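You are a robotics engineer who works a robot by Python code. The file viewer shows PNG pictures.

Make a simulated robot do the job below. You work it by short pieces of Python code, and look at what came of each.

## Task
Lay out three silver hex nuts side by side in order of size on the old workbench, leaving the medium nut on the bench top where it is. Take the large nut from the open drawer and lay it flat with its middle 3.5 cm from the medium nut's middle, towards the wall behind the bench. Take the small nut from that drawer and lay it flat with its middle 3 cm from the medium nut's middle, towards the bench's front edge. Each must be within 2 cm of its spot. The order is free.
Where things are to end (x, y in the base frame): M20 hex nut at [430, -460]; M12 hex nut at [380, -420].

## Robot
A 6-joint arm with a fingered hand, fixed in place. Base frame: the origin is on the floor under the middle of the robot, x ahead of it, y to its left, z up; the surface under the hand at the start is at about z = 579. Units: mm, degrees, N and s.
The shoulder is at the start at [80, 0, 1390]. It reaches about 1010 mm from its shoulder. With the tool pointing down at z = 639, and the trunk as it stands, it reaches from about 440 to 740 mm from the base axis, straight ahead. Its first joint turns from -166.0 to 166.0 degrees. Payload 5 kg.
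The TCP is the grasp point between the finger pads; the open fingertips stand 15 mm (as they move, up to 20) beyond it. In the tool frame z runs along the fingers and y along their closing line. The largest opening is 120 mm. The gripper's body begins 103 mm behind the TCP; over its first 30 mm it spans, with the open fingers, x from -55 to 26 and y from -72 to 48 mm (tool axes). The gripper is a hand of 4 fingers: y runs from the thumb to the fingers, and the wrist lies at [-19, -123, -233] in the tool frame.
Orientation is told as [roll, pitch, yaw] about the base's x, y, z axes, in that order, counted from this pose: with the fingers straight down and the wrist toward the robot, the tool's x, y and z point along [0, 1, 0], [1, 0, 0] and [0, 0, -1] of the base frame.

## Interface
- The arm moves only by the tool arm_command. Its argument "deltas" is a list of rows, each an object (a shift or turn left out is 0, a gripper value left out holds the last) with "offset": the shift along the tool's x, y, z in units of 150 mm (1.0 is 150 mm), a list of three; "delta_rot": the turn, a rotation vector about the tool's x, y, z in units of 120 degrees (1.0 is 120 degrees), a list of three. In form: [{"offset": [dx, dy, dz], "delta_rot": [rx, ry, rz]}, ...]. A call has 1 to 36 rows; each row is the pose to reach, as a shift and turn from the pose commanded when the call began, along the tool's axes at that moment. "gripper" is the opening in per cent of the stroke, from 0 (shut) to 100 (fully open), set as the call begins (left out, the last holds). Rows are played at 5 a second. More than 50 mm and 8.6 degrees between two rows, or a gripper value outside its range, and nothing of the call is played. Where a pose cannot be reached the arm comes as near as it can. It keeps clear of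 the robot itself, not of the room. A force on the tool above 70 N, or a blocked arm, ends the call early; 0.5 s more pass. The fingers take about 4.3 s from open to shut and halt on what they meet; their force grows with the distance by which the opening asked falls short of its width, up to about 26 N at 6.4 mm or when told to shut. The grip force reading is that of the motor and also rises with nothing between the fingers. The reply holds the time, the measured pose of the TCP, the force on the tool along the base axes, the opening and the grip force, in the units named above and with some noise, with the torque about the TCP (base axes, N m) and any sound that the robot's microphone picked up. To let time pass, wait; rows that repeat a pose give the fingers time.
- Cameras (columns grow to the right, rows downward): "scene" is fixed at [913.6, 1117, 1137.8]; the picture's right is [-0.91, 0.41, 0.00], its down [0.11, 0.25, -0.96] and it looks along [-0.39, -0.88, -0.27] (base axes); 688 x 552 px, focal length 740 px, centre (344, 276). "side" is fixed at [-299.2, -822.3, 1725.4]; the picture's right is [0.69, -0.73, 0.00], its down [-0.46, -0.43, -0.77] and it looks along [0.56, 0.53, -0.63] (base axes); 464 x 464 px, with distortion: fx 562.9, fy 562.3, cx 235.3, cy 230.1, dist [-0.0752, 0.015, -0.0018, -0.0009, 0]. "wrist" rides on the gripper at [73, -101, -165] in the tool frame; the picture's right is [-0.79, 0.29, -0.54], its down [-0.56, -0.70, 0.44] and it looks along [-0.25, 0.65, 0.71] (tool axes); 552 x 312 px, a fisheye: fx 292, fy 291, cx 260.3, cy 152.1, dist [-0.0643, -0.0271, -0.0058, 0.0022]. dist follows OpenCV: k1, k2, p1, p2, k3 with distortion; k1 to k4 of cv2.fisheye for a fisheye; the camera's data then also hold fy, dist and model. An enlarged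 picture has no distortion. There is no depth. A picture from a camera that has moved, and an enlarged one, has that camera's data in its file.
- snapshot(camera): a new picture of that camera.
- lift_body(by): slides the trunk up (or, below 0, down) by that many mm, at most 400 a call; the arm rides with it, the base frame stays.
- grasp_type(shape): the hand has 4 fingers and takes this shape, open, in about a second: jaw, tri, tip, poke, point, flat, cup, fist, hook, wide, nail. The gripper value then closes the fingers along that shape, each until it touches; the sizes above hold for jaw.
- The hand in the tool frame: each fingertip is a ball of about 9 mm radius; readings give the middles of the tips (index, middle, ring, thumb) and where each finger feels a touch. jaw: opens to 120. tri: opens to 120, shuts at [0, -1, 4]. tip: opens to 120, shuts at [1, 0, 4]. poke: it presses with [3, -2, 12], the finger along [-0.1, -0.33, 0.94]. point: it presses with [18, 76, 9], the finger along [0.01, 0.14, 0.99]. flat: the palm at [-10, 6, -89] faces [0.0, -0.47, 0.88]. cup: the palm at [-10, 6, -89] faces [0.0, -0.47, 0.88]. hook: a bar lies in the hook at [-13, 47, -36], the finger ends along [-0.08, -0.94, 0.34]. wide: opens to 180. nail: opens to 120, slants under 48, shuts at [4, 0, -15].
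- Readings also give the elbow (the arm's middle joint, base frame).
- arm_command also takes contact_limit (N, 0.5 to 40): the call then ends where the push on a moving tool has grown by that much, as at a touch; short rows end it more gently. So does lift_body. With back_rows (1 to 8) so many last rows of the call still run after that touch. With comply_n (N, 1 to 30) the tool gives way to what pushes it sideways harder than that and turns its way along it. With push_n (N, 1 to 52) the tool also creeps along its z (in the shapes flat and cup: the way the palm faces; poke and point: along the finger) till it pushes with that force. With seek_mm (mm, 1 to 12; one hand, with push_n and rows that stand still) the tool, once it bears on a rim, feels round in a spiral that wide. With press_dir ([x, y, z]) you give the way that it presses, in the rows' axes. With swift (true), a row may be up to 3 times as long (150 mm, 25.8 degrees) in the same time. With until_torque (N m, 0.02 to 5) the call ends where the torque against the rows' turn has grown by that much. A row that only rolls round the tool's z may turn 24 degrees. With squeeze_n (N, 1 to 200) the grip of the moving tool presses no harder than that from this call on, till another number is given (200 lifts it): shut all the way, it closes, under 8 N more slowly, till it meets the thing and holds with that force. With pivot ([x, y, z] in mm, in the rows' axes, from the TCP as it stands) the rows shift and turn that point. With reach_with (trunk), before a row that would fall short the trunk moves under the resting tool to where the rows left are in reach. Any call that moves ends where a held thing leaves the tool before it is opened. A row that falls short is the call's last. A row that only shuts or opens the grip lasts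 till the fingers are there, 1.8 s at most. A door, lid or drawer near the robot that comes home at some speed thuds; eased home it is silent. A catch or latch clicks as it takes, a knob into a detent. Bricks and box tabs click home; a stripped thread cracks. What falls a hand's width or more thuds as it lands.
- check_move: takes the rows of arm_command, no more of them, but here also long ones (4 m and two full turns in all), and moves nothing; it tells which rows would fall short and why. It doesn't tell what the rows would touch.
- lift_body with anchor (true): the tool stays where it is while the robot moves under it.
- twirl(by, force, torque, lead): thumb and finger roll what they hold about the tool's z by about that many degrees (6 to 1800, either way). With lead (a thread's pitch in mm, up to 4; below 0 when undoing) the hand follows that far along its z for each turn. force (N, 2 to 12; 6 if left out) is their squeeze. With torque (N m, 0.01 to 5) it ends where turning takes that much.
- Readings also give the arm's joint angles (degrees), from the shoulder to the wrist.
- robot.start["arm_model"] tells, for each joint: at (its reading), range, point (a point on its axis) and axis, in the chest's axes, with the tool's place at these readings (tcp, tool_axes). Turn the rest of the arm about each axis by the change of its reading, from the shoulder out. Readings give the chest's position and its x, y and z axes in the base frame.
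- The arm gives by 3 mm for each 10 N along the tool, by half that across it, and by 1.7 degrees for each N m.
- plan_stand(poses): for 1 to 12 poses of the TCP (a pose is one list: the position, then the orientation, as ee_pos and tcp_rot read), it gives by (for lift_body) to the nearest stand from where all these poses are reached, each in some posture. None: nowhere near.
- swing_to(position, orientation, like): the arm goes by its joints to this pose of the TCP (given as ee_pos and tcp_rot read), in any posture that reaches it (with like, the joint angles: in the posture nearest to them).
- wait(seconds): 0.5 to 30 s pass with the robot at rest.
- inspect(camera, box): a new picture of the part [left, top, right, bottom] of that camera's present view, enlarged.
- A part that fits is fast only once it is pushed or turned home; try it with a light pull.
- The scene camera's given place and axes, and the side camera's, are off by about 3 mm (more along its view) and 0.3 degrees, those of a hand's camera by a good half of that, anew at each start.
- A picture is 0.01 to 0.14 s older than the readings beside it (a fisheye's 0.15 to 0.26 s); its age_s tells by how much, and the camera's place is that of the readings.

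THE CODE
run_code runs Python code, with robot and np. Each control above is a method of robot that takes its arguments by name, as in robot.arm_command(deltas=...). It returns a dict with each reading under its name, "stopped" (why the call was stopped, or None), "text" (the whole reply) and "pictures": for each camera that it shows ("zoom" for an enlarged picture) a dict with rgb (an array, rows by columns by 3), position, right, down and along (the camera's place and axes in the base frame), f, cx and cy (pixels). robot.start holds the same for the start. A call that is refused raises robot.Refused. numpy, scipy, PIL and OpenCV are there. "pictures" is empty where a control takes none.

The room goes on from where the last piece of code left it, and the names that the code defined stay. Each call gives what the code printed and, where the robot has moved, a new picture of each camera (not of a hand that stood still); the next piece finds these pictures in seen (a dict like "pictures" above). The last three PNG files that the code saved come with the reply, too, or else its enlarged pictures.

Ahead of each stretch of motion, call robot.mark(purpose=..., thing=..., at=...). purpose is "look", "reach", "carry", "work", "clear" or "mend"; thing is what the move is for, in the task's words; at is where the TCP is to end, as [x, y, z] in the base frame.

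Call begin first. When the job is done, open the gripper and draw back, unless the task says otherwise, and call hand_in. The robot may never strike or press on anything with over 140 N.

Request:
begin()

```text
The code runs in /workdir/runs/start0.
t: 0.0
ee_pos: [678.8, 222.4, 1105.4]
tcp_rot: [0.0, 0.0, 0.0]
wrist_force: [-0.3, -0.8, -0.1]
wrist_torque: [-0.02, 0.01, -0.04]
opening: 119.4
grasp_force: 0.1
shape: jaw
fingertips: [[7.4, 68.4, 4.2], [-14.1, 69.1, 5.4], [-35.6, 68.6, 0.4], [0.3, -69.2, 1.9]]
joint angles: [-23.0, 37.9, 0.0, 104.7, -14.2, -107.4, 14.4]
elbow: [339.8, 108.4, 1089.3]
trunk travel left (down, up): [-669.0, 171.0]
chest position: [1.3, -0.8, 1390.8]
chest axes: [[1.0, 0.0002, -0.0001], [-0.0002, 1.0, -0.0001], [0.0001, 0.0001, 1.0]]
at 0 s; pictures: scene, wrist, side
```

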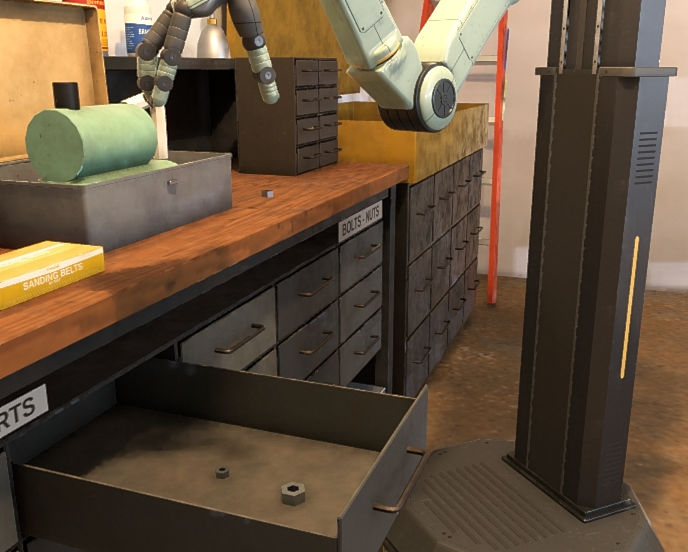

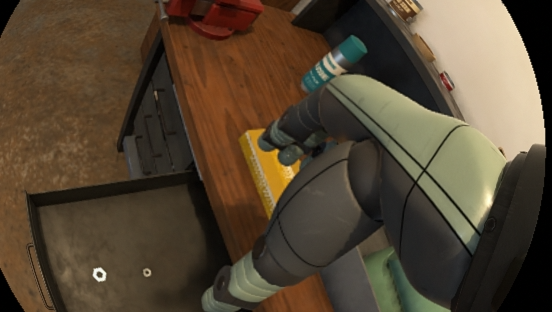

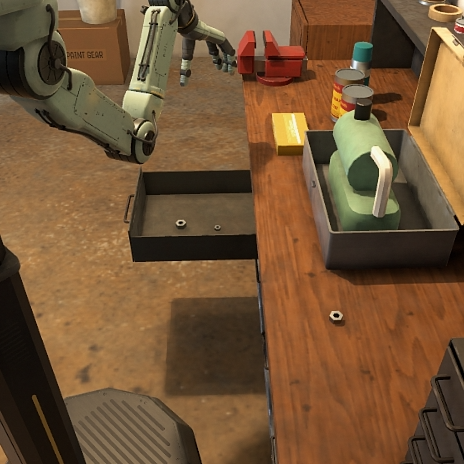

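```python
from PIL import Image
S=robot.start
print(S.keys())
print(S['arm_model'])
for k,p in S['pictures'].items():
    print(k,{a:b for a,b in p.items() if a!='rgb'})
z1=robot.inspect(camera='scene',box=[200,430,330,530])
z2=robot.inspect(camera='side',box=[160,190,240,260])
z3=robot.inspect(camera='side',box=[296,276,376,356])
for z in (z1,z2,z3):
    p=z['pictures']['zoom']; print({a:b for a,b in p.items() if a!='rgb'},p['rgb'].shape)
```

```text
dict_keys(['stopped', 'text', 't', 'ee_pos', 'tcp_rot', 'wrist_force', 'wrist_torque', 'opening', 'grasp_force', 'shape', 'fingertips', 'joint angles', 'elbow', 'trunk travel left (down, up)', 'chest position', 'chest axes', 'pictures', 'arm_model'])
{'at': [-23.01, 37.88, 0.0, 104.74, -14.25, -107.37, 14.43], 'range': [[-164.0, 164.0], [-66.0, 124.0], [0.0, 0.0], [2.0, 147.0], [-164.0, 164.0], [-115.0, 115.0], [-172.0, 172.0]], 'point': [[79.9, -0.1, 105.1], [79.9, -0.1, 0.1], [148.9, 29.2, -96.3], [338.1, 109.6, -297.4], [427.2, 147.4, -234.5], [556.3, 202.3, -50.8], [598.4, 202.3, -106.7]], 'axis': [[0.0001, 0.0001, -1.0], [0.391, -0.9204, 0.0], [0.0, 0.0, 0.0], [0.391, -0.9204, 0.0], [0.5586, 0.2373, 0.7947], [0.1989, -0.9686, 0.1493], [0.6017, 0.0005, -0.7987]], 'slides': [False, False, False, False, False, False, False], 'tcp': [679.2, 221.8, -283.8], 'tool_axes': [[0.0001, 1.0, 0.0006], [1.0, -0.0001, -0.0001], [-0.0001, 0.0006, -1.0]]}
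scene {'position': array([ 913.6, 1117. , 1137.8]), 'right': array([-0.9124,  0.4093,  0.    ]), 'down': array([ 0.1116,  0.2487, -0.9621]), 'along': array([-0.3938, -0.8779, -0.2726]), 'f': 740.5, 'cx': 344.0, 'cy': 276.0, 'age_s': 0.04}
wrist {'position': array([ 577.8,  294.3, 1270.2]), 'right': array([ 0.2891, -0.7884,  0.5429]), 'down': array([-0.7003, -0.5609, -0.4417]), 'along': array([ 0.6528, -0.2525, -0.7143]), 'f': 292.0, 'cx': 260.3, 'cy': 152.1, 'fy': 291.0, 'dist': array([-0.0643, -0.0271, -0.0058,  0.0022]), 'model': 'fisheye', 'age_s': 0.25}
side {'position': array([-299.2, -822.3, 1725.4]), 'right': array([ 0.6856, -0.728 ,  0.    ]), 'down': array([-0.4602, -0.4333, -0.7749]), 'along': array([ 0.5641,  0.5312, -0.6321]), 'f': 562.9, 'cx': 235.3, 'cy': 230.1, 'fy': 562.3, 'dist': array([-0.0752,  0.015 , -0.0018, -0.0009,  0.    ]), 'model': 'radial', 'age_s': 0.019}
{'position': array([ 913.6, 1117. , 1137.8]), 'right': array([-0.9124,  0.4093,  0.    ]), 'down': array([ 0.1116,  0.2487, -0.9621]), 'along': array([-0.3938, -0.8779, -0.2726]), 'f': 3918.7, 'cx': 762.1, 'cy': -803.6, 'age_s': 0.04} (552, 688, 3)
{'position': array([-299.2, -822.3, 1725.4]), 'right': array([ 0.6856, -0.728 ,  0.    ]), 'down': array([-0.4602, -0.4333, -0.7749]), 'along': array([ 0.5641,  0.5312, -0.6321]), 'f': 3261.0, 'cx': 436.7, 'cy': 261.3, 'age_s': 0.019} (464, 464, 3)
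{'position': array([-299.2, -822.3, 1725.4]), 'right': array([ 0.6856, -0.728 ,  0.    ]), 'down': array([-0.4602, -0.4333, -0.7749]), 'along': array([ 0.5641,  0.5312, -0.6321]), 'f': 3210.6, 'cx': -346.8, 'cy': -262.7, 'age_s': 0.019} (464, 464, 3)
at 0 s; pictures: 002_zoom.png, 003_zoom.png, 004_zoom.png
```

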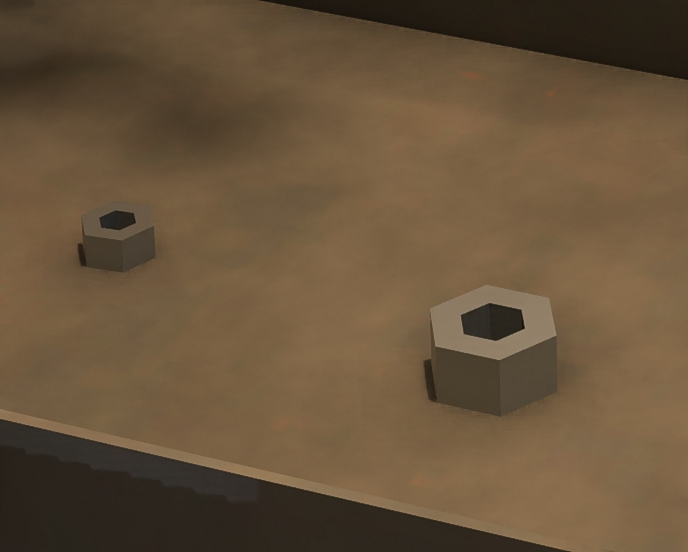

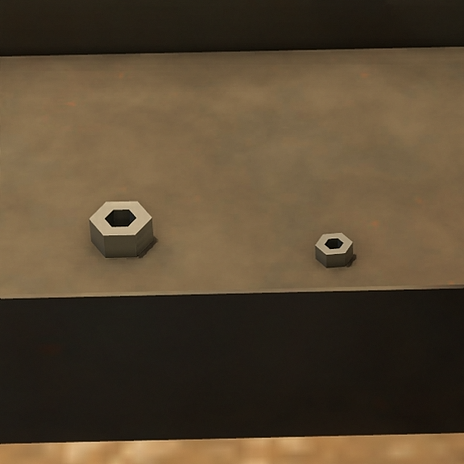

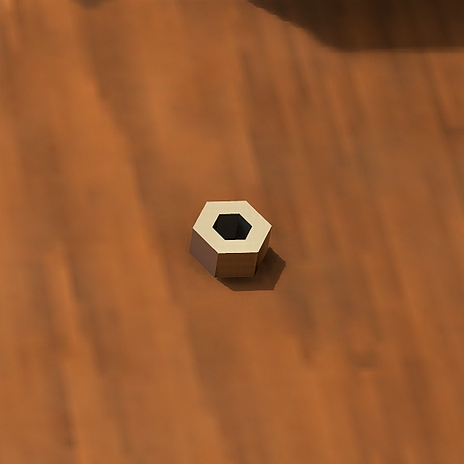

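```python
import cv2
np.set_printoptions(precision=1,suppress=True)
def ray(p,u,v):
    if p.get('model')=='fisheye':
        K=np.array([[p['f'],0,p['cx']],[0,p['fy'],p['cy']],[0,0,1]])
        x,y=cv2.fisheye.undistortPoints(np.array([[[u,v]]],float),K,np.array(p['dist']))[0,0]
    elif p.get('model')=='radial':
        K=np.array([[p['f'],0,p['cx']],[0,p['fy'],p['cy']],[0,0,1]])
        x,y=cv2.undistortPoints(np.array([[[u,v]]],float),K,np.array(p['dist']))[0,0]
    else:
        x=(u-p['cx'])/p['f'];y=(v-p['cy'])/p['f']
    d=x*np.array(p['right'])+y*np.array(p['down'])+np.array(p['along'])
    return np.array(p['position'],float),d/np.linalg.norm(d)
def tri(*rs):
    A=np.zeros((3,3));b=np.zeros(3)
    for o,d in rs:
        M=np.eye(3)-np.outer(d,d);A+=M;b+=M@o
    x=np.linalg.solve(A,b)
    return x,[round(float(np.linalg.norm(np.cross(x-o,d))),1) for o,d in rs]
def onz(p,u,v,z):
    o,d=ray(p,u,v);return o+d*(z-o[2])/d[2]
def proj(p,X):
    X=np.atleast_2d(np.array(X,float))-p['position']
    c=np.stack([X@p['right'],X@p['down'],X@p['along']],1)
    if p.get('model'):
        K=np.array([[p['f'],0,p['cx']],[0,p['fy'],p['cy']],[0,0,1]])
        if p['model']=='fisheye':
            return cv2.fisheye.projectPoints(c[None],np.zeros(3),np.zeros(3),K,np.array(p['dist']))[0][0]
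        return cv2.projectPoints(c,np.zeros(3),np.zeros(3),K,np.array(p['dist']))[0][:,0]
    return np.stack([c[:,0]/c[:,2]*p['f']+p['cx'],c[:,1]/c[:,2]*p['f']+p['cy']],1)
Z=lambda z:z['pictures']['zoom']
P0=S['pictures']
print('large',tri(ray(Z(z1),492.5,321.5),ray(Z(z2),121,217.5)))
print('small',tri(ray(Z(z1),117.5,220),ray(Z(z2),334,243.5)))
print('large w',tri(ray(Z(z1),492.5,321.5),ray(Z(z2),121,217.5),ray(P0['wrist'],99.5,274)))
z4=robot.inspect(camera='scene',box=[217,150,317,230])
z5=robot.inspect(camera='wrist',box=[80,245,170,300])
z6=robot.inspect(camera='side',box=[110,150,280,280])
```

```text
large (array([617.6, 285.6, 592.1]), [1.8, 1.8])
small (array([688.5, 188. , 585.7]), [1.4, 1.4])
large w (array([618.3, 290.4, 592.1]), [2.2, 4.7, 4.6])
at 0 s; pictures: 005_zoom.png, 006_zoom.png, 007_zoom.png
```

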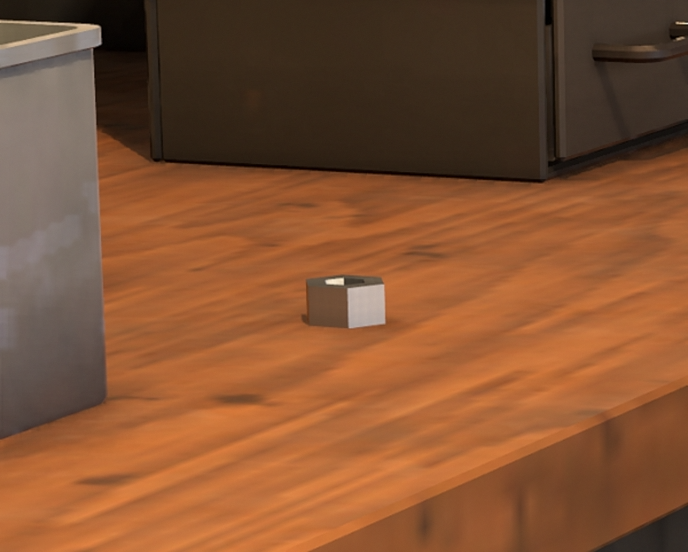

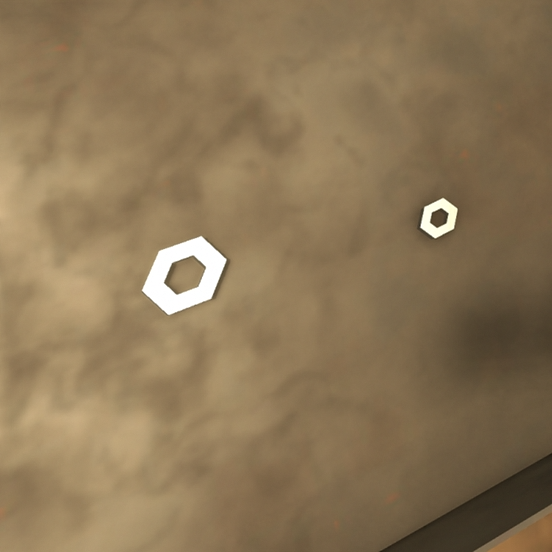

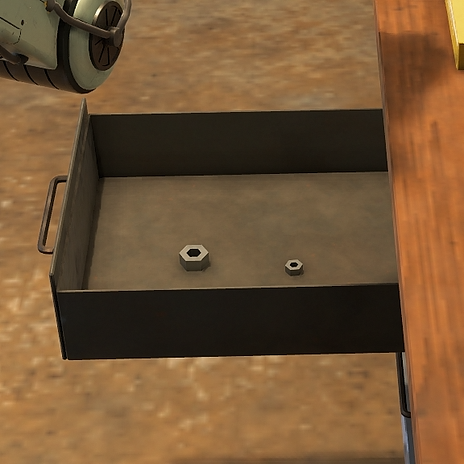

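```python
print('med',tri(ray(Z(z4),345,281.5),ray(Z(z3),232,226.5)))
print('large w',tri(ray(Z(z1),492.5,321.5),ray(Z(z2),121,217.5),ray(Z(z5),185,275)))
print('small w',tri(ray(Z(z1),117.5,220),ray(Z(z2),334,243.5),ray(Z(z5),439,218)))
print('large on z',onz(Z(z5),185,275,594),onz(Z(z1),492.5,321.5,594),onz(Z(z2),121,217.5,594))
print('small on z',onz(Z(z5),439,218,588),onz(Z(z1),117.5,220,588),onz(Z(z2),334,243.5,588))
def hexinfo(p,pts,z):
    X=np.array([onz(p,u,v,z) for u,v in pts]);c=X.mean(0);d=X-c
    a=np.degrees(np.arctan2(d[:,1],d[:,0]))
    m=np.degrees(np.angle(np.exp(1j*np.radians(a*6)).mean()))/6
    return c,np.hypot(d[:,0],d[:,1]),'corner dir',round(m,1)
print(hexinfo(Z(z5),[(201,236),(227,260),(211,299),(169,315),(142,290),(159,251)],594))
print(hexinfo(Z(z5),[(443,198),(458,206),(455,227),(436,238),(420,229),(424,208)],588))
print(hexinfo(Z(z1),[(487,285),(549,297),(556,335),(500,360),(436,346),(430,309)],594))
print(hexinfo(Z(z3),[(207,202),(246,200),(272,225),(257,252),(218,254),(192,228)],880))
# drawer
for n,(u,v) in dict(a=(90,114),b=(383,110),c=(397,284),d=(58,291)).items():
    print(n,[onz(Z(z6),u,v,z) for z in (680,700)])
print('front corner far',tri(ray(Z(z6),85,99),ray(P0['scene'],338,517)))
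print('front corner near',tri(ray(Z(z6),51,276),ray(P0['scene'],427,385)))
print('floor',onz(Z(z6),104,178,578),onz(Z(z6),388,173,578))
Image.fromarray(P0['scene']['rgb']).resize((1376,1104),Image.LANCZOS).save('a.png')
Image.fromarray(P0['side']['rgb']).resize((1160,1160),Image.LANCZOS).save('b.png')
```

```text
med (array([ 401.9, -442.4,  872.3]), [1.0, 1.0])
large w (array([617.6, 289.6, 592.1]), [1.5, 4.5, 4.6])
small w (array([688.7, 191.9, 585.3]), [1.8, 4.0, 4.2])
large on z [615.3 293.7 594. ] [617.4 290.  594. ] [617.8 283.3 594. ]
small on z [686.5 196.2 588. ] [688.4 193.2 588. ] [688.1 185.8 588. ]
(array([615.4, 293.6, 594. ]), array([17.7, 17.7, 17.7, 17.6, 17.6, 17.7]), 'corner dir', np.float64(15.0))
(array([686.8, 196.1, 588. ]), array([10.4, 11.1, 10.6, 10.6, 11.2, 10.5]), 'corner dir', np.float64(24.6))
(array([617.3, 290.1, 594. ]), array([17.4, 17.8, 17.3, 17.6, 17.5, 17.4]), 'corner dir', np.float64(15.4))
(array([ 396.7, -446. ,  880. ]), array([13.7, 14.3, 14.2, 13.7, 14.3, 14.1]), 'corner dir', np.float64(15.4))
a [array([646.4, 496.9, 680. ]), array([628.3, 471.7, 700. ])]
b [array([901.7, 238.9, 680. ]), array([878.8, 218.6, 700. ])]
c [array([660.4,   0.7, 680. ]), array([642., -15., 700.])]
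d [array([404.2, 255.8, 680. ]), array([390.7, 235.1, 700. ])]
front corner far (array([649.5, 510. , 694.3]), [1.3, 1.3])
front corner near (array([402.8, 266.1, 695.2]), [2.0, 2.0])
floor [655.6 496.7 578. ] [913.7 238.7 578. ]
at 0 s; pictures: a.png, b.png
```

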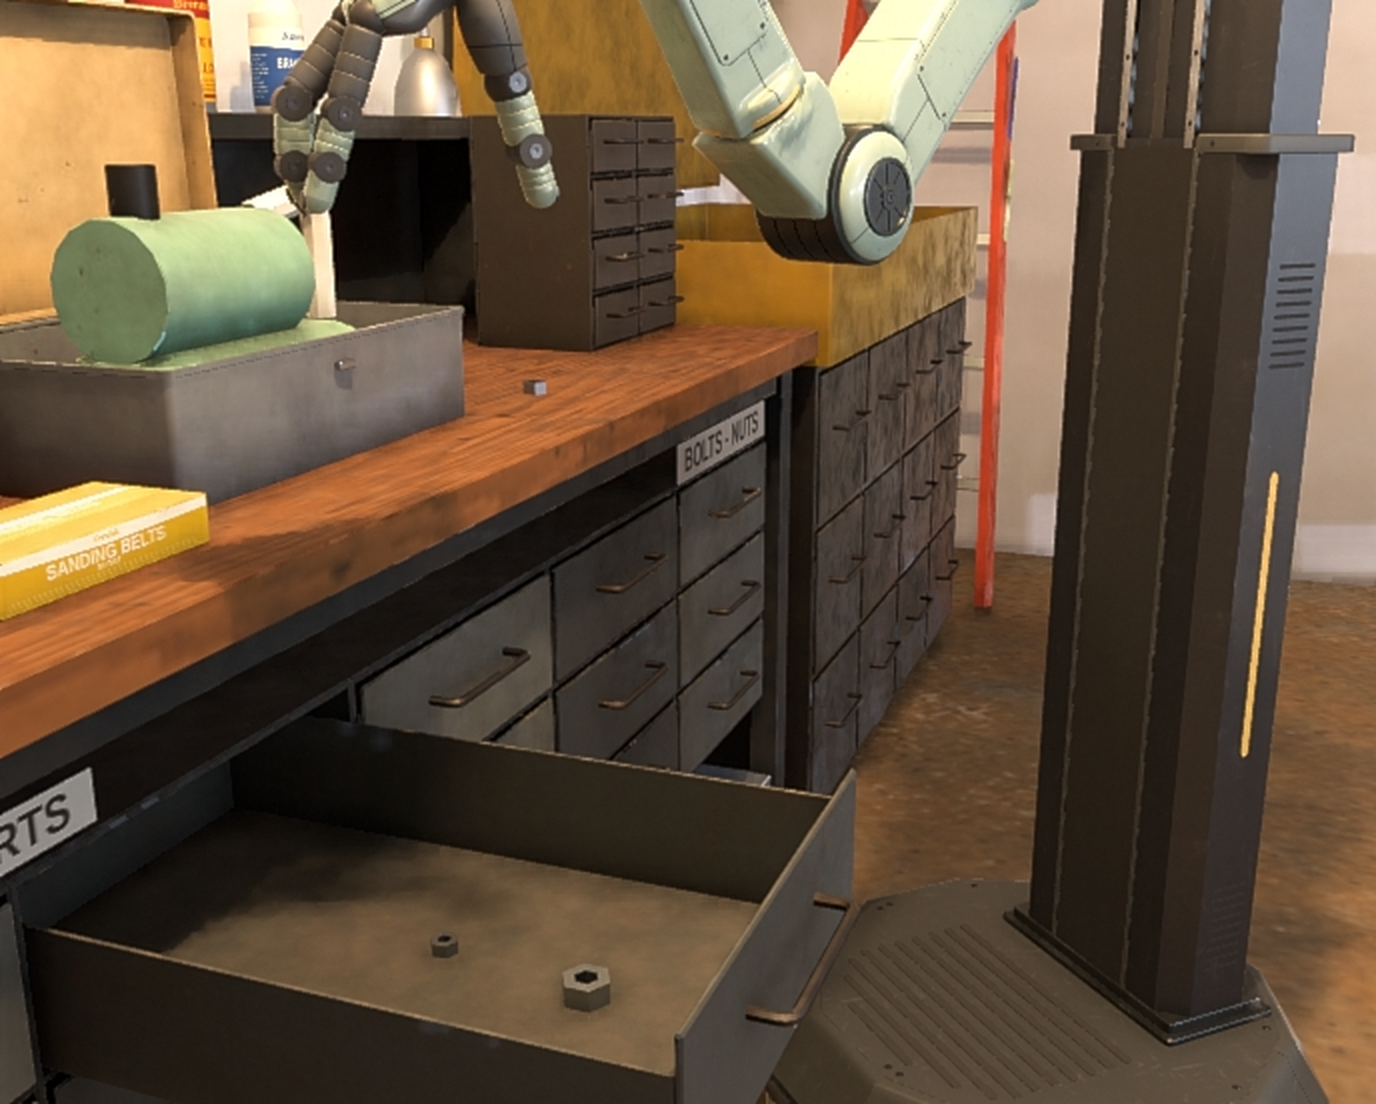

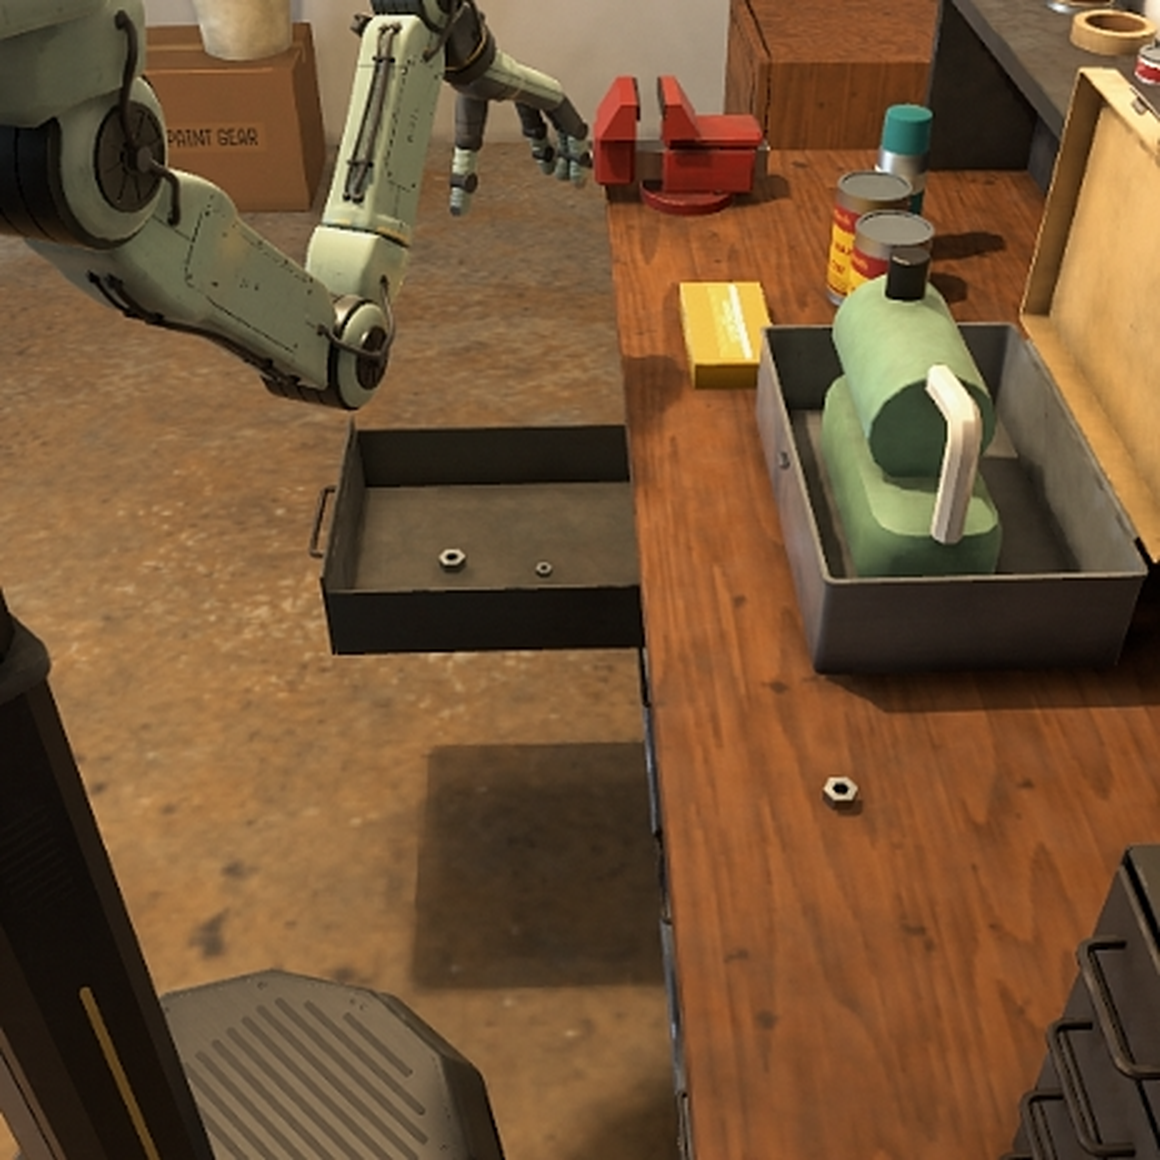

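```python
from scipy.spatial.transform import Rotation as Rot
from scipy.optimize import least_squares
U=np.array([1,-1,0])/2**.5;V=np.array([1,1,0])/2**.5
uv=lambda X:np.array([X@U,X@V,X[2]])
sd=P0['side'];sc=P0['scene']
for n,(u,v) in dict(edge1=(627,425),edge2=(680,1050),case1=(817,672),case2=(1115,665),ybox=(695,387)).items():
    X=onz(sd,u/2.5,v/2.5,858);print(n,X,uv(X))
for n,(u,v) in dict(cab1=(592,351),cab2=(478,346),cab3=(677,327),case=(465,416),benchend=(816,332)).items():
    X=onz(sc,u/2,v/2,858);print(n,X,uv(X))
X,e=tri(ray(sc,588/2,116/2),ray(sd,1128/2.5,847/2.5));print('cab top',X,uv(X),e)
X,e=tri(ray(sc,463/2,307/2),ray(sd,826/2.5,580/2.5));print('case top',X,uv(X),e)
X,e=tri(ray(sc,131/2,166/2),ray(sd,908/2.5,255/2.5));print('knob top',X,uv(X),e)
AM=S['arm_model']
R0=np.array([[0,1,0],[1,0,0],[0,0,-1.]]).T
def Rof(rpy): return Rot.from_euler('xyz',rpy,degrees=True).as_matrix()@R0
def fk(q,cz):
    R=np.eye(3);t=np.zeros(3);pts=[]
    for i in range(7):
        p=np.array(AM['point'][i]);a=np.array(AM['axis'][i])
        pts.append(R@p+t)
        if np.linalg.norm(a)<.5: continue
        Ri=Rot.from_rotvec(a/np.linalg.norm(a)*np.radians(q[i]-AM['at'][i])).as_matrix()
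        t=t+R@(p-Ri@p);R=R@Ri
    c=np.array([0,0,cz])
    return R@np.array(AM['tcp'])+t+c,R@np.array(AM['tool_axes']).T,np.array(pts)+c
def ik(p,rpy,cz,q0):
    Rt=Rof(rpy)
    def f(q):
        a,b,_=fk(q,cz);return np.r_[a-p,300*Rot.from_matrix(b@Rt.T).as_rotvec(),q[2]]
    r=least_squares(f,np.array(q0,float));return r.x,np.linalg.norm(r.fun)
for cz in (1390,1290,1240,1190):
    print(cz)
    for p,y in [([617,290,590],45),([617,290,590],-15),([688,192,590],-5),([688,192,590],55),([427,-467,870],45),([427,-467,870],20),([381,-421,870],45),([381,-421,870],20)]:
        q,e=ik(np.array(p),[0,0,y],cz,AM['at']);pts=fk(q,cz)[2]
        print(p,y,q,round(e,1),'elb',uv(pts[3]),'wr',uv(pts[5]))
print(robot.plan_stand(poses=[[617,290,580,0,0,45],[688,192,580,0,0,55],[427,-467,865,0,0,45],[381,-421,865,0,0,45]])['text'])
```

```text
edge1 [699.2  58.1 858. ] [453.3 535.5 858. ]
edge2 [ 138.2 -498.   858. ] [ 449.9 -254.4  858. ]
case1 [ 515.7 -338.3  858. ] [603.8 125.4 858. ]
case2 [ 710.1 -533.4  858. ] [879.3 124.9 858. ]
ybox [814.   54.6 858. ] [537.  614.2 858. ]
cab1 [ 224.5 -731.3  858. ] [ 675.8 -358.4  858. ]
cab2 [ 349.2 -839.8  858. ] [ 840.7 -346.9  858. ]
cab3 [  19.6 -916.2  858. ] [ 661.7 -634.   858. ]
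case [ 508.6 -344.4  858. ] [603.2 116.1 858. ]
benchend [-142.  -780.5  858. ] [ 451.5 -652.3  858. ]
cab top [ 235.  -704.8 1158.2] [ 664.5 -332.2 1158.2] [1.0, 1.0]
case top [ 508.  -338.6  969.8] [598.6 119.8 969.8] [0.4, 0.4]
knob top [ 818.1 -195.4 1111.5] [ 716.6  440.3 1111.5] [0.2, 0.2]
1390
[617, 290, 590] 45 [-22.3  35.9  -0.   11.9  46.6 -18.3 -63.5] 5.5 elb [ 160.8  305.9 1083.3] wr [248.  514.5 826.7]
[617, 290, 590] -15 [-36.   36.5  -0.   11.9 -53.6 -34.7  92.6] 12.5 elb [  99.4  326.2 1085.8] wr [135.2 551.9 831.3]
[688, 192, 590] -5 [-20.6  36.7   0.   11.9 -47.8 -20.1  66.9] 16.3 elb [ 170.   306.4 1087. ] wr [264.8 515.5 833.5]
[688, 192, 590] 55 [ -9.1  38.5  -0.   11.9  51.6 -30.5 -86.2] 41.0 elb [ 222.8  286.3 1095.6] wr [361.9 478.7 849.3]
[427, -467, 870] 45 [  64.2   39.4    0.    57.6   36.5 -107.1 -101.3] 0.0 elb [ 328.6  -38.5 1100. ] wr [ 651.6 -151.2 1103. ]
[427, -467, 870] 20 [ 65.7  30.4   0.   73.6  37.4 -98.6 -78.1] 0.0 elb [ 280.5  -28.1 1058.6] wr [ 597.8 -147.9 1103. ]
[381, -421, 870] 45 [  66.4   28.9    0.    76.    38.1 -114.7  -98. ] 0.0 elb [ 271.5  -27.7 1052.6] wr [ 586.5 -151.2 1103. ]
[381, -421, 870] 20 [  68.2   21.5    0.    88.1   38.4 -104.5  -76.6] 0.0 elb [ 226.6  -16.5 1025.4] wr [ 532.8 -147.9 1103. ]
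1290
[617, 290, 590] 45 [-22.2  19.6   0.   60.5  18.6 -46.9 -31.5] 0.0 elb [123.5 215.9 919.6] wr [250.6 518.4 823. ]
[617, 290, 590] -15 [-36.3  21.7   0.   57.2 -33.4 -58.5  63.9] 0.0 elb [ 84.9 240.7 926.2] wr [134.4 563.1 823. ]
[688, 192, 590] -5 [-20.8  22.6  -0.   55.8 -21.2 -46.2  36.1] 0.0 elb [135.5 231.9 929.3] wr [269.  528.4 823. ]
[688, 192, 590] 55 [ -8.2  31.9   0.   40.   34.8 -50.3 -64.3] 0.0 elb [205.  255.3 965.1] wr [391.2 504.6 823. ]
[427, -467, 870] 45 [  64.2   41.8   -0.    70.    40.4 -118.8  -91.3] 0.0 elb [ 340.1  -42.5 1012.6] wr [ 651.6 -151.2 1103. ]
[427, -467, 870] 20 [  65.7   34.3    0.    84.1   39.6 -109.9  -68.9] 0.0 elb [300.9 -35.8 975.4] wr [ 597.8 -147.9 1103. ]
[381, -421, 870] 45 [  66.4   33.     0.    86.4   43.6 -125.7  -87.1] 0.0 elb [293.2 -36.2 969.8] wr [ 586.5 -151.2 1103. ]
[381, -421, 870] 20 [  68.2   26.4    0.    98.    41.9 -115.9  -66.4] 0.0 elb [255.  -28.7 942.8] wr [ 532.8 -147.9 1103. ]
1240
[617, 290, 590] 45 [-22.2  17.8  -0.   71.7  16.4 -55.9 -27.9] 0.0 elb [119.1 205.4 864.5] wr [250.6 518.4 823. ]
[617, 290, 590] -15 [-36.3  19.7   0.   68.9 -30.7 -66.7  58.1] 0.0 elb [ 83.  228.2 870. ] wr [134.4 563.1 823. ]
[688, 192, 590] -5 [-20.8  20.5  -0.   67.6 -18.5 -55.5  31.8] 0.0 elb [130.1 219.7 872.5] wr [269.  528.4 823. ]
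[688, 192, 590] 55 [ -8.2  28.1  -0.   55.5  30.4 -60.1 -56.6] 0.0 elb [191.7 237.4 899.2] wr [391.2 504.6 823. ]
[427, -467, 870] 45 [  64.2   44.4   -0.    73.8   43.  -123.5  -86.4] 0.0 elb [351.6 -46.5 976.3] wr [ 651.6 -151.2 1103. ]
[427, -467, 870] 20 [  65.7   37.4   -0.    87.6   41.4 -114.9  -64.3] 0.0 elb [316.5 -41.6 940. ] wr [ 597.8 -147.9 1103. ]
[381, -421, 870] 45 [  66.4   36.2    0.    89.8   47.3 -130.3  -81.1] 0.0 elb [309.4 -42.6 934.4] wr [ 586.5 -151.2 1103. ]
[381, -421, 870] 20 [  68.2   30.1    0.   101.3   44.5 -120.9  -61. ] 0.0 elb [274.9 -37.2 907.3] wr [ 532.7 -147.9 1103. ]
1190
[617, 290, 590] 45 [-22.2  17.5  -0.   80.6  15.  -64.1 -25.2] 0.0 elb [118.2 203.2 813.4] wr [250.6 518.4 823. ]
[617, 290, 590] -15 [-36.3  19.2   0.   78.  -29.2 -74.2  53.5] 0.0 elb [ 82.5 225.  818.5] wr [134.4 563.1 823. ]
[688, 192, 590] -5 [-20.8  20.    0.   76.9 -17.  -63.7  28.8] 0.0 elb [128.6 216.5 820.8] wr [269.  528.4 823. ]
[688, 192, 590] 55 [ -8.2  26.8   0.   66.2  28.2 -68.3 -51.5] 0.0 elb [186.9 231.  844.1] wr [391.2 504.6 823. ]
[427, -467, 870] 45 [  64.2   47.7    0.    76.4   45.9 -127.7  -81.3] 0.0 elb [365.3 -51.3 944.6] wr [ 651.6 -151.2 1103. ]
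[427, -467, 870] 20 [  65.7   41.1    0.    89.9   43.5 -119.4  -59.6] 0.0 elb [334.3 -48.4 908.9] wr [ 597.8 -147.9 1103. ]
[381, -421, 870] 45 [  66.4   40.     0.    92.2   51.6 -134.4  -74.7] 0.0 elb [328.  -49.8 903.3] wr [ 586.5 -151.2 1103. ]
[381, -421, 870] 20 [  68.2   34.4    0.   103.6   47.7 -125.5  -55.2] 0.0 elb [297.4 -46.9 876.2] wr [ 532.7 -147.9 1103. ]
by: None
at 0 s; pictures: scene, wrist, side
```

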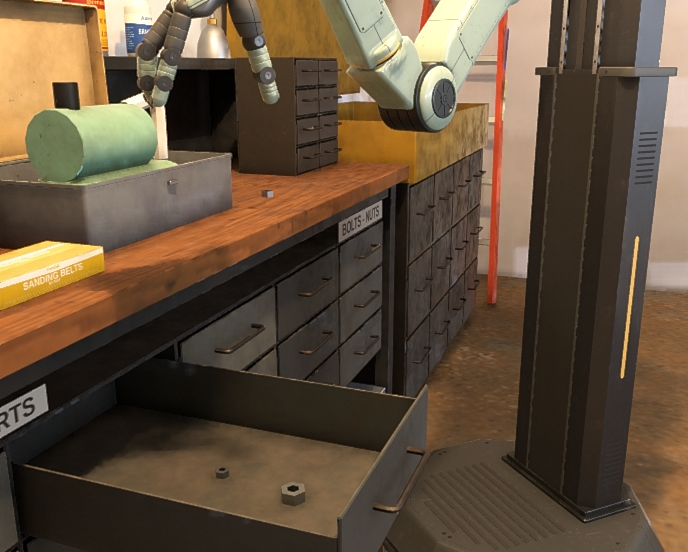

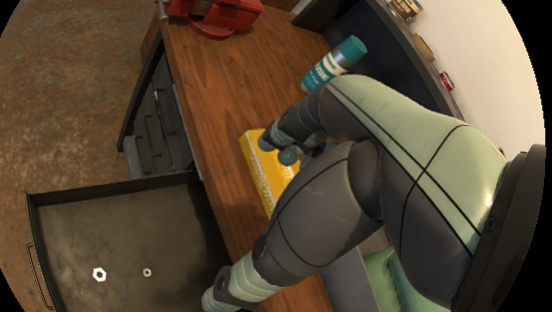

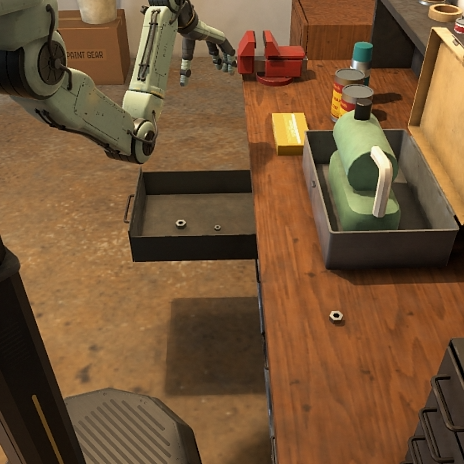

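```python
from scipy.interpolate import CubicSpline, PchipInterpolator
last=S
def show(r):
    global last
    last=r
    print(r['text'])
    return r
def rows_for(poses,base=None):
    b=base or last
    p0=np.array(b['ee_pos'],float);Rc=Rof(b['tcp_rot'])
    out=[]
    for p,rpy in poses:
        rv=np.zeros(3) if rpy is None else Rot.from_matrix(Rc.T@Rof(rpy)).as_rotvec(degrees=True)
        out.append({'offset':(Rc.T@(np.array(p)-p0)/150).tolist(),'delta_rot':(rv/120).tolist()})
    return out
def bez(C,n=400):
    from scipy.special import comb
    C=np.array(C,float);k=len(C)-1;t=np.linspace(0,1,n)[:,None]
    return sum(comb(k,i)*t**i*(1-t)**(k-i)*C[i] for i in range(k+1))
def timed(P,vmax=40,wmax=7,ramp=3):
    # P: dense (x,y,z,yaw); eased rows
    d=np.diff(P,axis=0);c=np.maximum(np.linalg.norm(d[:,:3],axis=1)/vmax,np.abs(d[:,3])/wmax)
    s=np.r_[0,np.cumsum(c)];n=max(int(np.ceil(s[-1]+ramp)),2)
    while True:
        i=np.arange(n)+.5;w=np.minimum(1,np.minimum(i,n-i)/ramp)
        if w.sum()>=s[-1]*w.max(): break
        n+=1
    ss=np.cumsum(w)/w.sum()*s[-1]
    Q=np.stack([np.interp(ss,s,P[:,j]) for j in range(4)],1)
    return [(q[:3],[0,0,q[3]]) for q in Q]
cur=lambda:np.r_[last['ee_pos'],last['tcp_rot'][2]]
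L=np.array([617,291,578.])
pre=L-Rof([0,0,45])@np.array([3,0,0])+[0,0,55]
robot.mark(purpose='reach',thing='large nut (M20 hex nut)',at=[float(pre[0]),float(pre[1]),585])
show(robot.grasp_type(shape='nail'))
show(robot.lift_body(by=-100))
c=cur()
path=timed(bez([c,[pre[0],pre[1],830,40],[pre[0],pre[1],740,45],[*pre,45]]))
rows=rows_for(path)
ck=robot.check_move(deltas=rows);print(len(rows),ck['text'],ck.keys())
```

```text
t: 0.9
ee_pos: [678.7, 222.2, 1105.6]
tcp_rot: [0.0, 0.0, 0.0]
wrist_force: [0.3, -1.2, -0.3]
wrist_torque: [-0.02, -0.02, 0.03]
opening: 116.1
grasp_force: 0.0
shape: nail
fingertips: [[0.0, 64.2, 4.1], [-11.3, -4.2, -50.4], [-32.8, -7.6, -62.8], [0.5, -70.9, 2.8]]
joint angles: [-23.0, 37.9, 0.0, 104.8, -14.3, -107.4, 14.4]
elbow: [339.8, 108.4, 1089.3]
trunk travel left (down, up): [-669.0, 171.0]
chest position: [1.2, -0.8, 1390.8]
chest axes: [[1.0, -0.0001, 0.0], [0.0001, 1.0, -0.0001], [0.0, 0.0001, 1.0]]
t: 2.7
ee_pos: [678.7, 221.5, 1006.1]
tcp_rot: [0.0, 0.0, 0.0]
wrist_force: [0.7, 0.9, 0.5]
wrist_torque: [0.0, -0.04, -0.04]
opening: 116.1
grasp_force: 0.0
shape: nail
fingertips: [[0.0, 64.2, 4.1], [-11.7, -4.4, -55.0], [-32.5, -7.7, -64.7], [0.5, -70.9, 2.8]]
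joint angles: [-23.0, 37.8, 0.0, 104.7, -14.3, -107.3, 14.5]
elbow: [337.8, 109.0, 992.4]
trunk travel left (down, up): [-569.0, 271.0]
chest position: [0.2, -0.7, 1290.2]
chest axes: [[1.0, 0.0, 0.0002], [0.0, 1.0, 0.0], [-0.0002, 0.0, 1.0]]
13 every row is in reach
fingertips at the last pose, as now bent (base frame): [[665.0, 335.0, 628.0], [625.0, 278.0, 688.0], [637.0, 261.0, 698.0], [570.0, 240.0, 631.0]] dict_keys(['stopped', 'text', 'every row is in reach', 'fingertips at the last pose, as now bent (base frame)', 'pictures'])
at 3 s; pictures: scene, wrist, side
```

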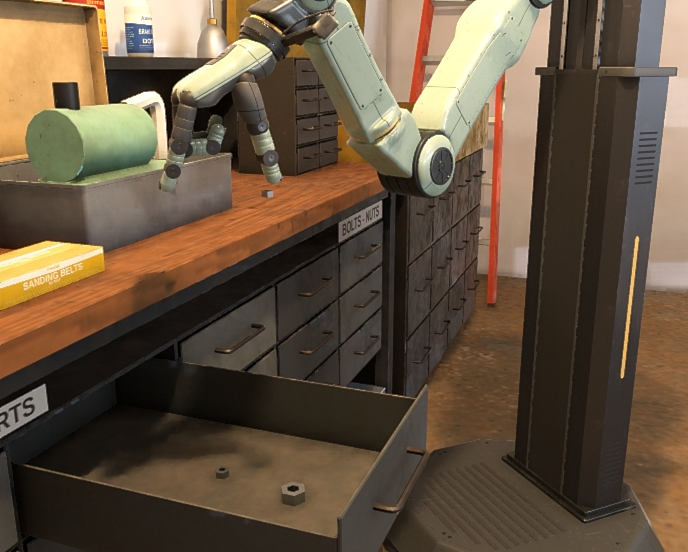

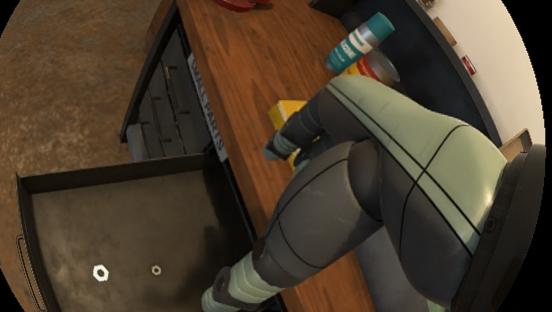

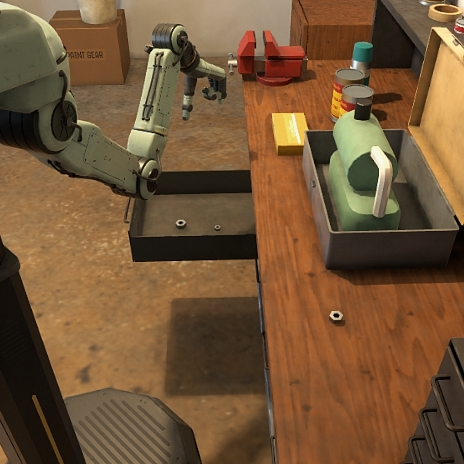

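```python
rows[0]['gripper']=36
show(robot.arm_command(deltas=rows))
def zoom_at(cam,X,half,P=None):
    p=P or robot.snapshot(camera=cam)['pictures'][cam]
    u,v=proj(p,X)[0];h,w=p['rgb'].shape[:2]
    box=[int(max(0,u-half)),int(max(0,v-half)),int(min(w,u+half)),int(min(h,v+half))]
    return Z(robot.inspect(camera=cam,box=box))
def tips(r=None):
    r=r or last
    return np.array(r['ee_pos'])+np.array(r['fingertips'])@Rof(r['tcp_rot']).T
print(tips())
zw=zoom_at('wrist',[617,291,610],55)
zs=zoom_at('scene',[617,291,620],60)
zd=zoom_at('side',[617,291,620],40)
```

```text
Traceback (most recent call last):
  File "code6", line 3, in <module>
    show(robot.arm_command(deltas=rows))
         ~~~~~~~~~~~~~~~~~^^^^^^^^^^^^^
Refused: a row must be an object with the names that the interface gives
at 3 s; pictures: none, as the robot has not moved
```

```python
rows[0].pop('gripper')
show(robot.arm_command(deltas=rows,gripper=36))
def zoom_at(cam,X,half,P=None):
    p=P or robot.snapshot(camera=cam)['pictures'][cam]
    u,v=proj(p,X)[0];h,w=p['rgb'].shape[:2]
    box=[int(max(0,u-half)),int(max(0,v-half)),int(min(w,u+half)),int(min(h,v+half))]
    return Z(robot.inspect(camera=cam,box=box))
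def tips(r=None):
    r=r or last
    return np.array(r['ee_pos'])+np.array(r['fingertips'])@Rof(r['tcp_rot']).T
print(tips())
zw=zoom_at('wrist',[617,291,610],55)
zs=zoom_at('scene',[617,291,620],60)
zd=zoom_at('side',[617,291,620],40)
```

```text
t: 5.6
ee_pos: [620.0, 290.7, 631.4]
tcp_rot: [0.1, 0.0, 44.9]
wrist_force: [-0.3, 0.3, -0.3]
wrist_torque: [-0.02, 0.01, -0.02]
opening: 43.1
grasp_force: 0.0
shape: nail
fingertips: [[3.5, 30.8, -15.5], [-11.7, -4.4, -55.0], [-32.5, -7.7, -64.7], [1.8, -31.1, -16.4]]
joint angles: [-22.1, 18.5, 0.0, 69.4, 16.9, -54.3, -28.5]
elbow: [232.0, 64.1, 914.2]
joints allow a turn about the tool's z of: [110.0, -60.0]
trunk travel left (down, up): [-569.0, 271.0]
chest position: [0.6, -0.7, 1290.2]
chest axes: [[1.0, 0.0, -0.0001], [0.0, 1.0, 0.0], [0.0001, 0.0, 1.0]]
[[639.4 314.9 646.9]
 [625.2 279.2 686.4]
 [637.6 262.2 696. ]
 [596.7 270.  647.8]]
at 6 s; pictures: scene, wrist, side, 016_zoom.png, 018_zoom.png, 020_zoom.png
```

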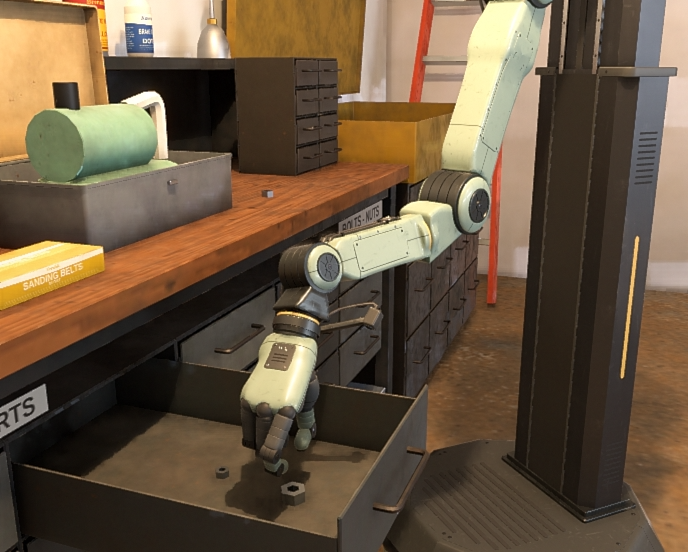

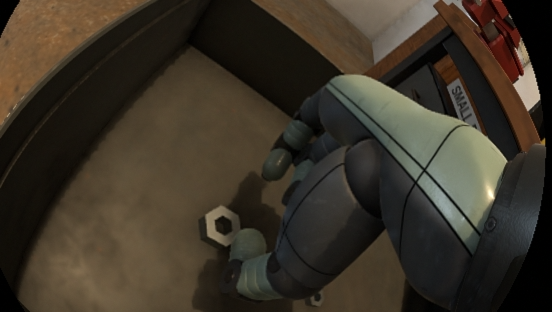

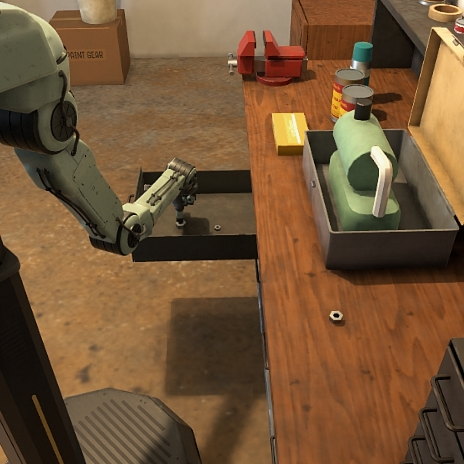

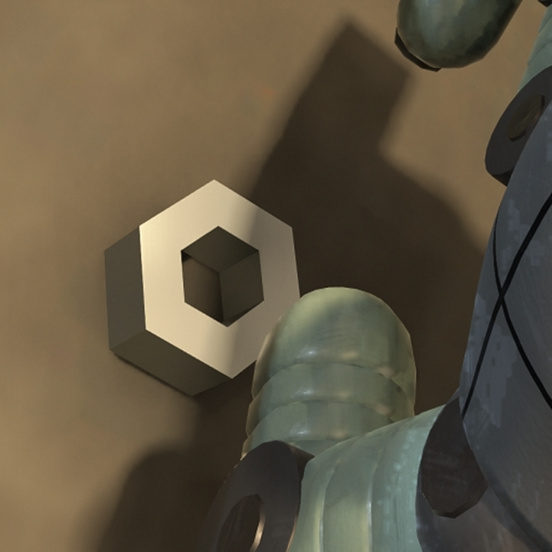

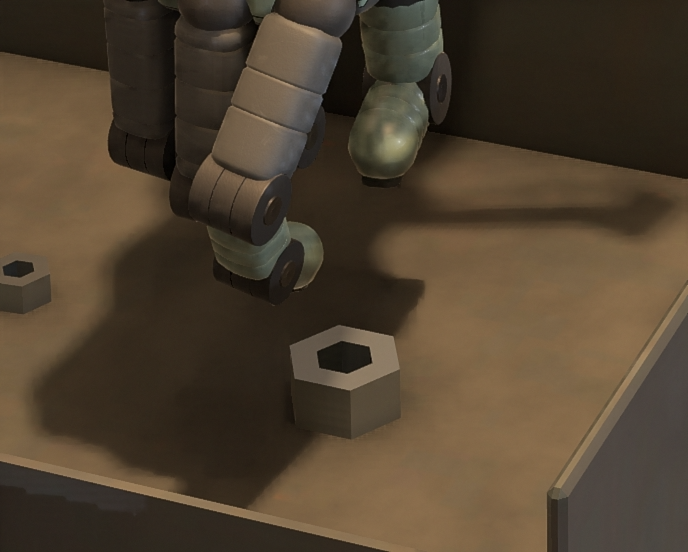

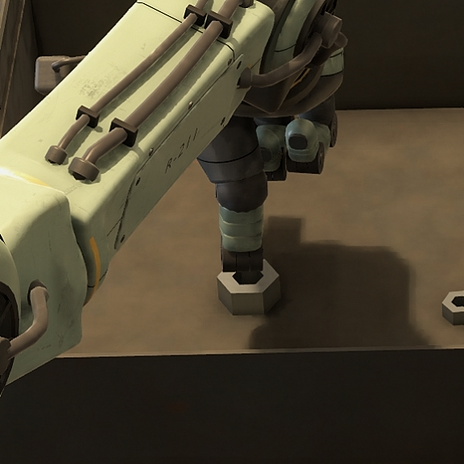

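```python
hole=[(218,226),(258,251),(263,301),(227,326),(185,300),(181,250)]
hc=np.mean(hole,0)
for z in (592,594,596,598): print(hexinfo(zw,hole,z), np.linalg.norm(onz(zw,214,180,z)-onz(zw,232,378,z)))
print(tri(ray(zw,*hc),ray(zs,344.5,357)))
print(tri(ray(zw,*hc),ray(zs,344.5,357),ray(Z(z2),121,217.5),ray(Z(z5),185,275)))
T=tips()
print('wrist',proj(zw,T[[0,3]]),'scene',proj(zs,T[[0,3]]),'side',proj(zd,T[[0,3]]))
# nut height
X=onz(zs,351,390,595)
for h in (15,16,17,18): print(h,proj(zs,X-[0,0,h]))
zw2=Z(robot.inspect(camera='wrist',box=[296,272,336,312]))
```

```text
(array([614.1, 292.6, 592. ]), array([8.9, 8.8, 8.9, 8.8, 8.7, 8.9]), 'corner dir', np.float64(14.3)) 35.00952973316858
(array([613. , 292.4, 594. ]), array([8.8, 8.7, 8.8, 8.7, 8.6, 8.8]), 'corner dir', np.float64(14.3)) 34.66930106715136
(array([611.8, 292.2, 596. ]), array([8.7, 8.6, 8.7, 8.7, 8.5, 8.7]), 'corner dir', np.float64(14.3)) 34.3290724011342
(array([610.7, 291.9, 598. ]), array([8.6, 8.5, 8.7, 8.6, 8.4, 8.6]), 'corner dir', np.float64(14.3)) 33.98884373511701
(array([615.6, 291.3, 593.2]), [2.3, 2.3])
(array([617. , 290.6, 591.5]), [3.2, 2.4, 5.5, 3.5])
wrist [[458.2  16.3]
 [354.3 365.8]] scene [[297.4 251.1]
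 [382.9 145.3]] side [[233.  159.8]
 [230.3 226.2]]
15 [[351.9 435.9]]
16 [[351.9 439. ]]
17 [[352. 442.]]
18 [[352.1 445.1]]
at 6 s; pictures: 022_zoom.png
```

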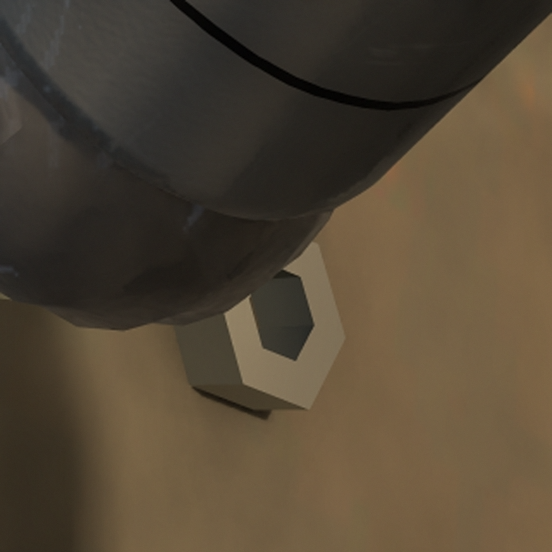

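```python
def brief(r):
    global last
    last=r
    print('\n'.join(l for l in r['text'].split('\n') if not l.startswith(('chest','trunk','shape','elbow','joints allow'))),'\nstopped:',r['stopped'],'\n')
    return r
def mid_tool(r=None):
    f=np.array((r or last)['fingertips']);return (f[0]+f[3])/2
L=np.array([615.7,290.8,579.])
m=mid_tool();g=L-Rof([0,0,45])@np.array([m[0]+.5,m[1],0]);g[2]=579
robot.mark(purpose='reach',thing='large nut (M20 hex nut)',at=[float(g[0]),float(g[1]),573])
brief(robot.arm_command(deltas=rows_for(timed(bez([cur(),[g[0],g[1],610,45],[*g,45]]),vmax=16,ramp=2))))
still=lambda n:[{'offset':[0,0,0]} for _ in range(n)]
brief(robot.arm_command(deltas=still(4),push_n=3))
print(tips())
zw=zoom_at('wrist',[616,291,590],55)
zs=zoom_at('scene',[616,291,590],50)
```

```text
t: 7.2
ee_pos: [617.3, 287.5, 581.2]
tcp_rot: [0.1, -0.1, 44.9]
wrist_force: [0.1, -0.2, 0.3]
wrist_torque: [0.02, 0.0, 0.02]
opening: 43.1
grasp_force: 0.0
fingertips: [[3.5, 30.8, -15.5], [-11.7, -4.4, -55.0], [-32.5, -7.7, -64.7], [1.8, -31.1, -16.4]]
joint angles: [-21.8, 20.2, 0.0, 57.9, 19.7, -45.0, -32.9] 
stopped: None 

t: 8.2
ee_pos: [617.8, 287.9, 574.2]
tcp_rot: [0.1, 0.0, 44.9]
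wrist_force: [-1.2, 0.4, 1.1]
mean force: [-0.1, -0.05, 0.16]
wrist_torque: [-0.02, -0.03, -0.03]
opening: 43.1
grasp_force: 0.2
fingertips: [[3.5, 30.8, -15.5], [-11.7, -4.4, -55.0], [-32.5, -7.7, -64.7], [1.8, -31.1, -16.4]]
joint angles: [-21.9, 20.4, 0.0, 56.5, 20.0, -44.0, -33.3] 
stopped: None 

[[637.2 312.1 589.7]
 [623.  276.4 629.2]
 [635.4 259.4 638.8]
 [594.5 267.2 590.6]]
at 8 s; pictures: scene, wrist, side, 026_zoom.png, 028_zoom.png
```

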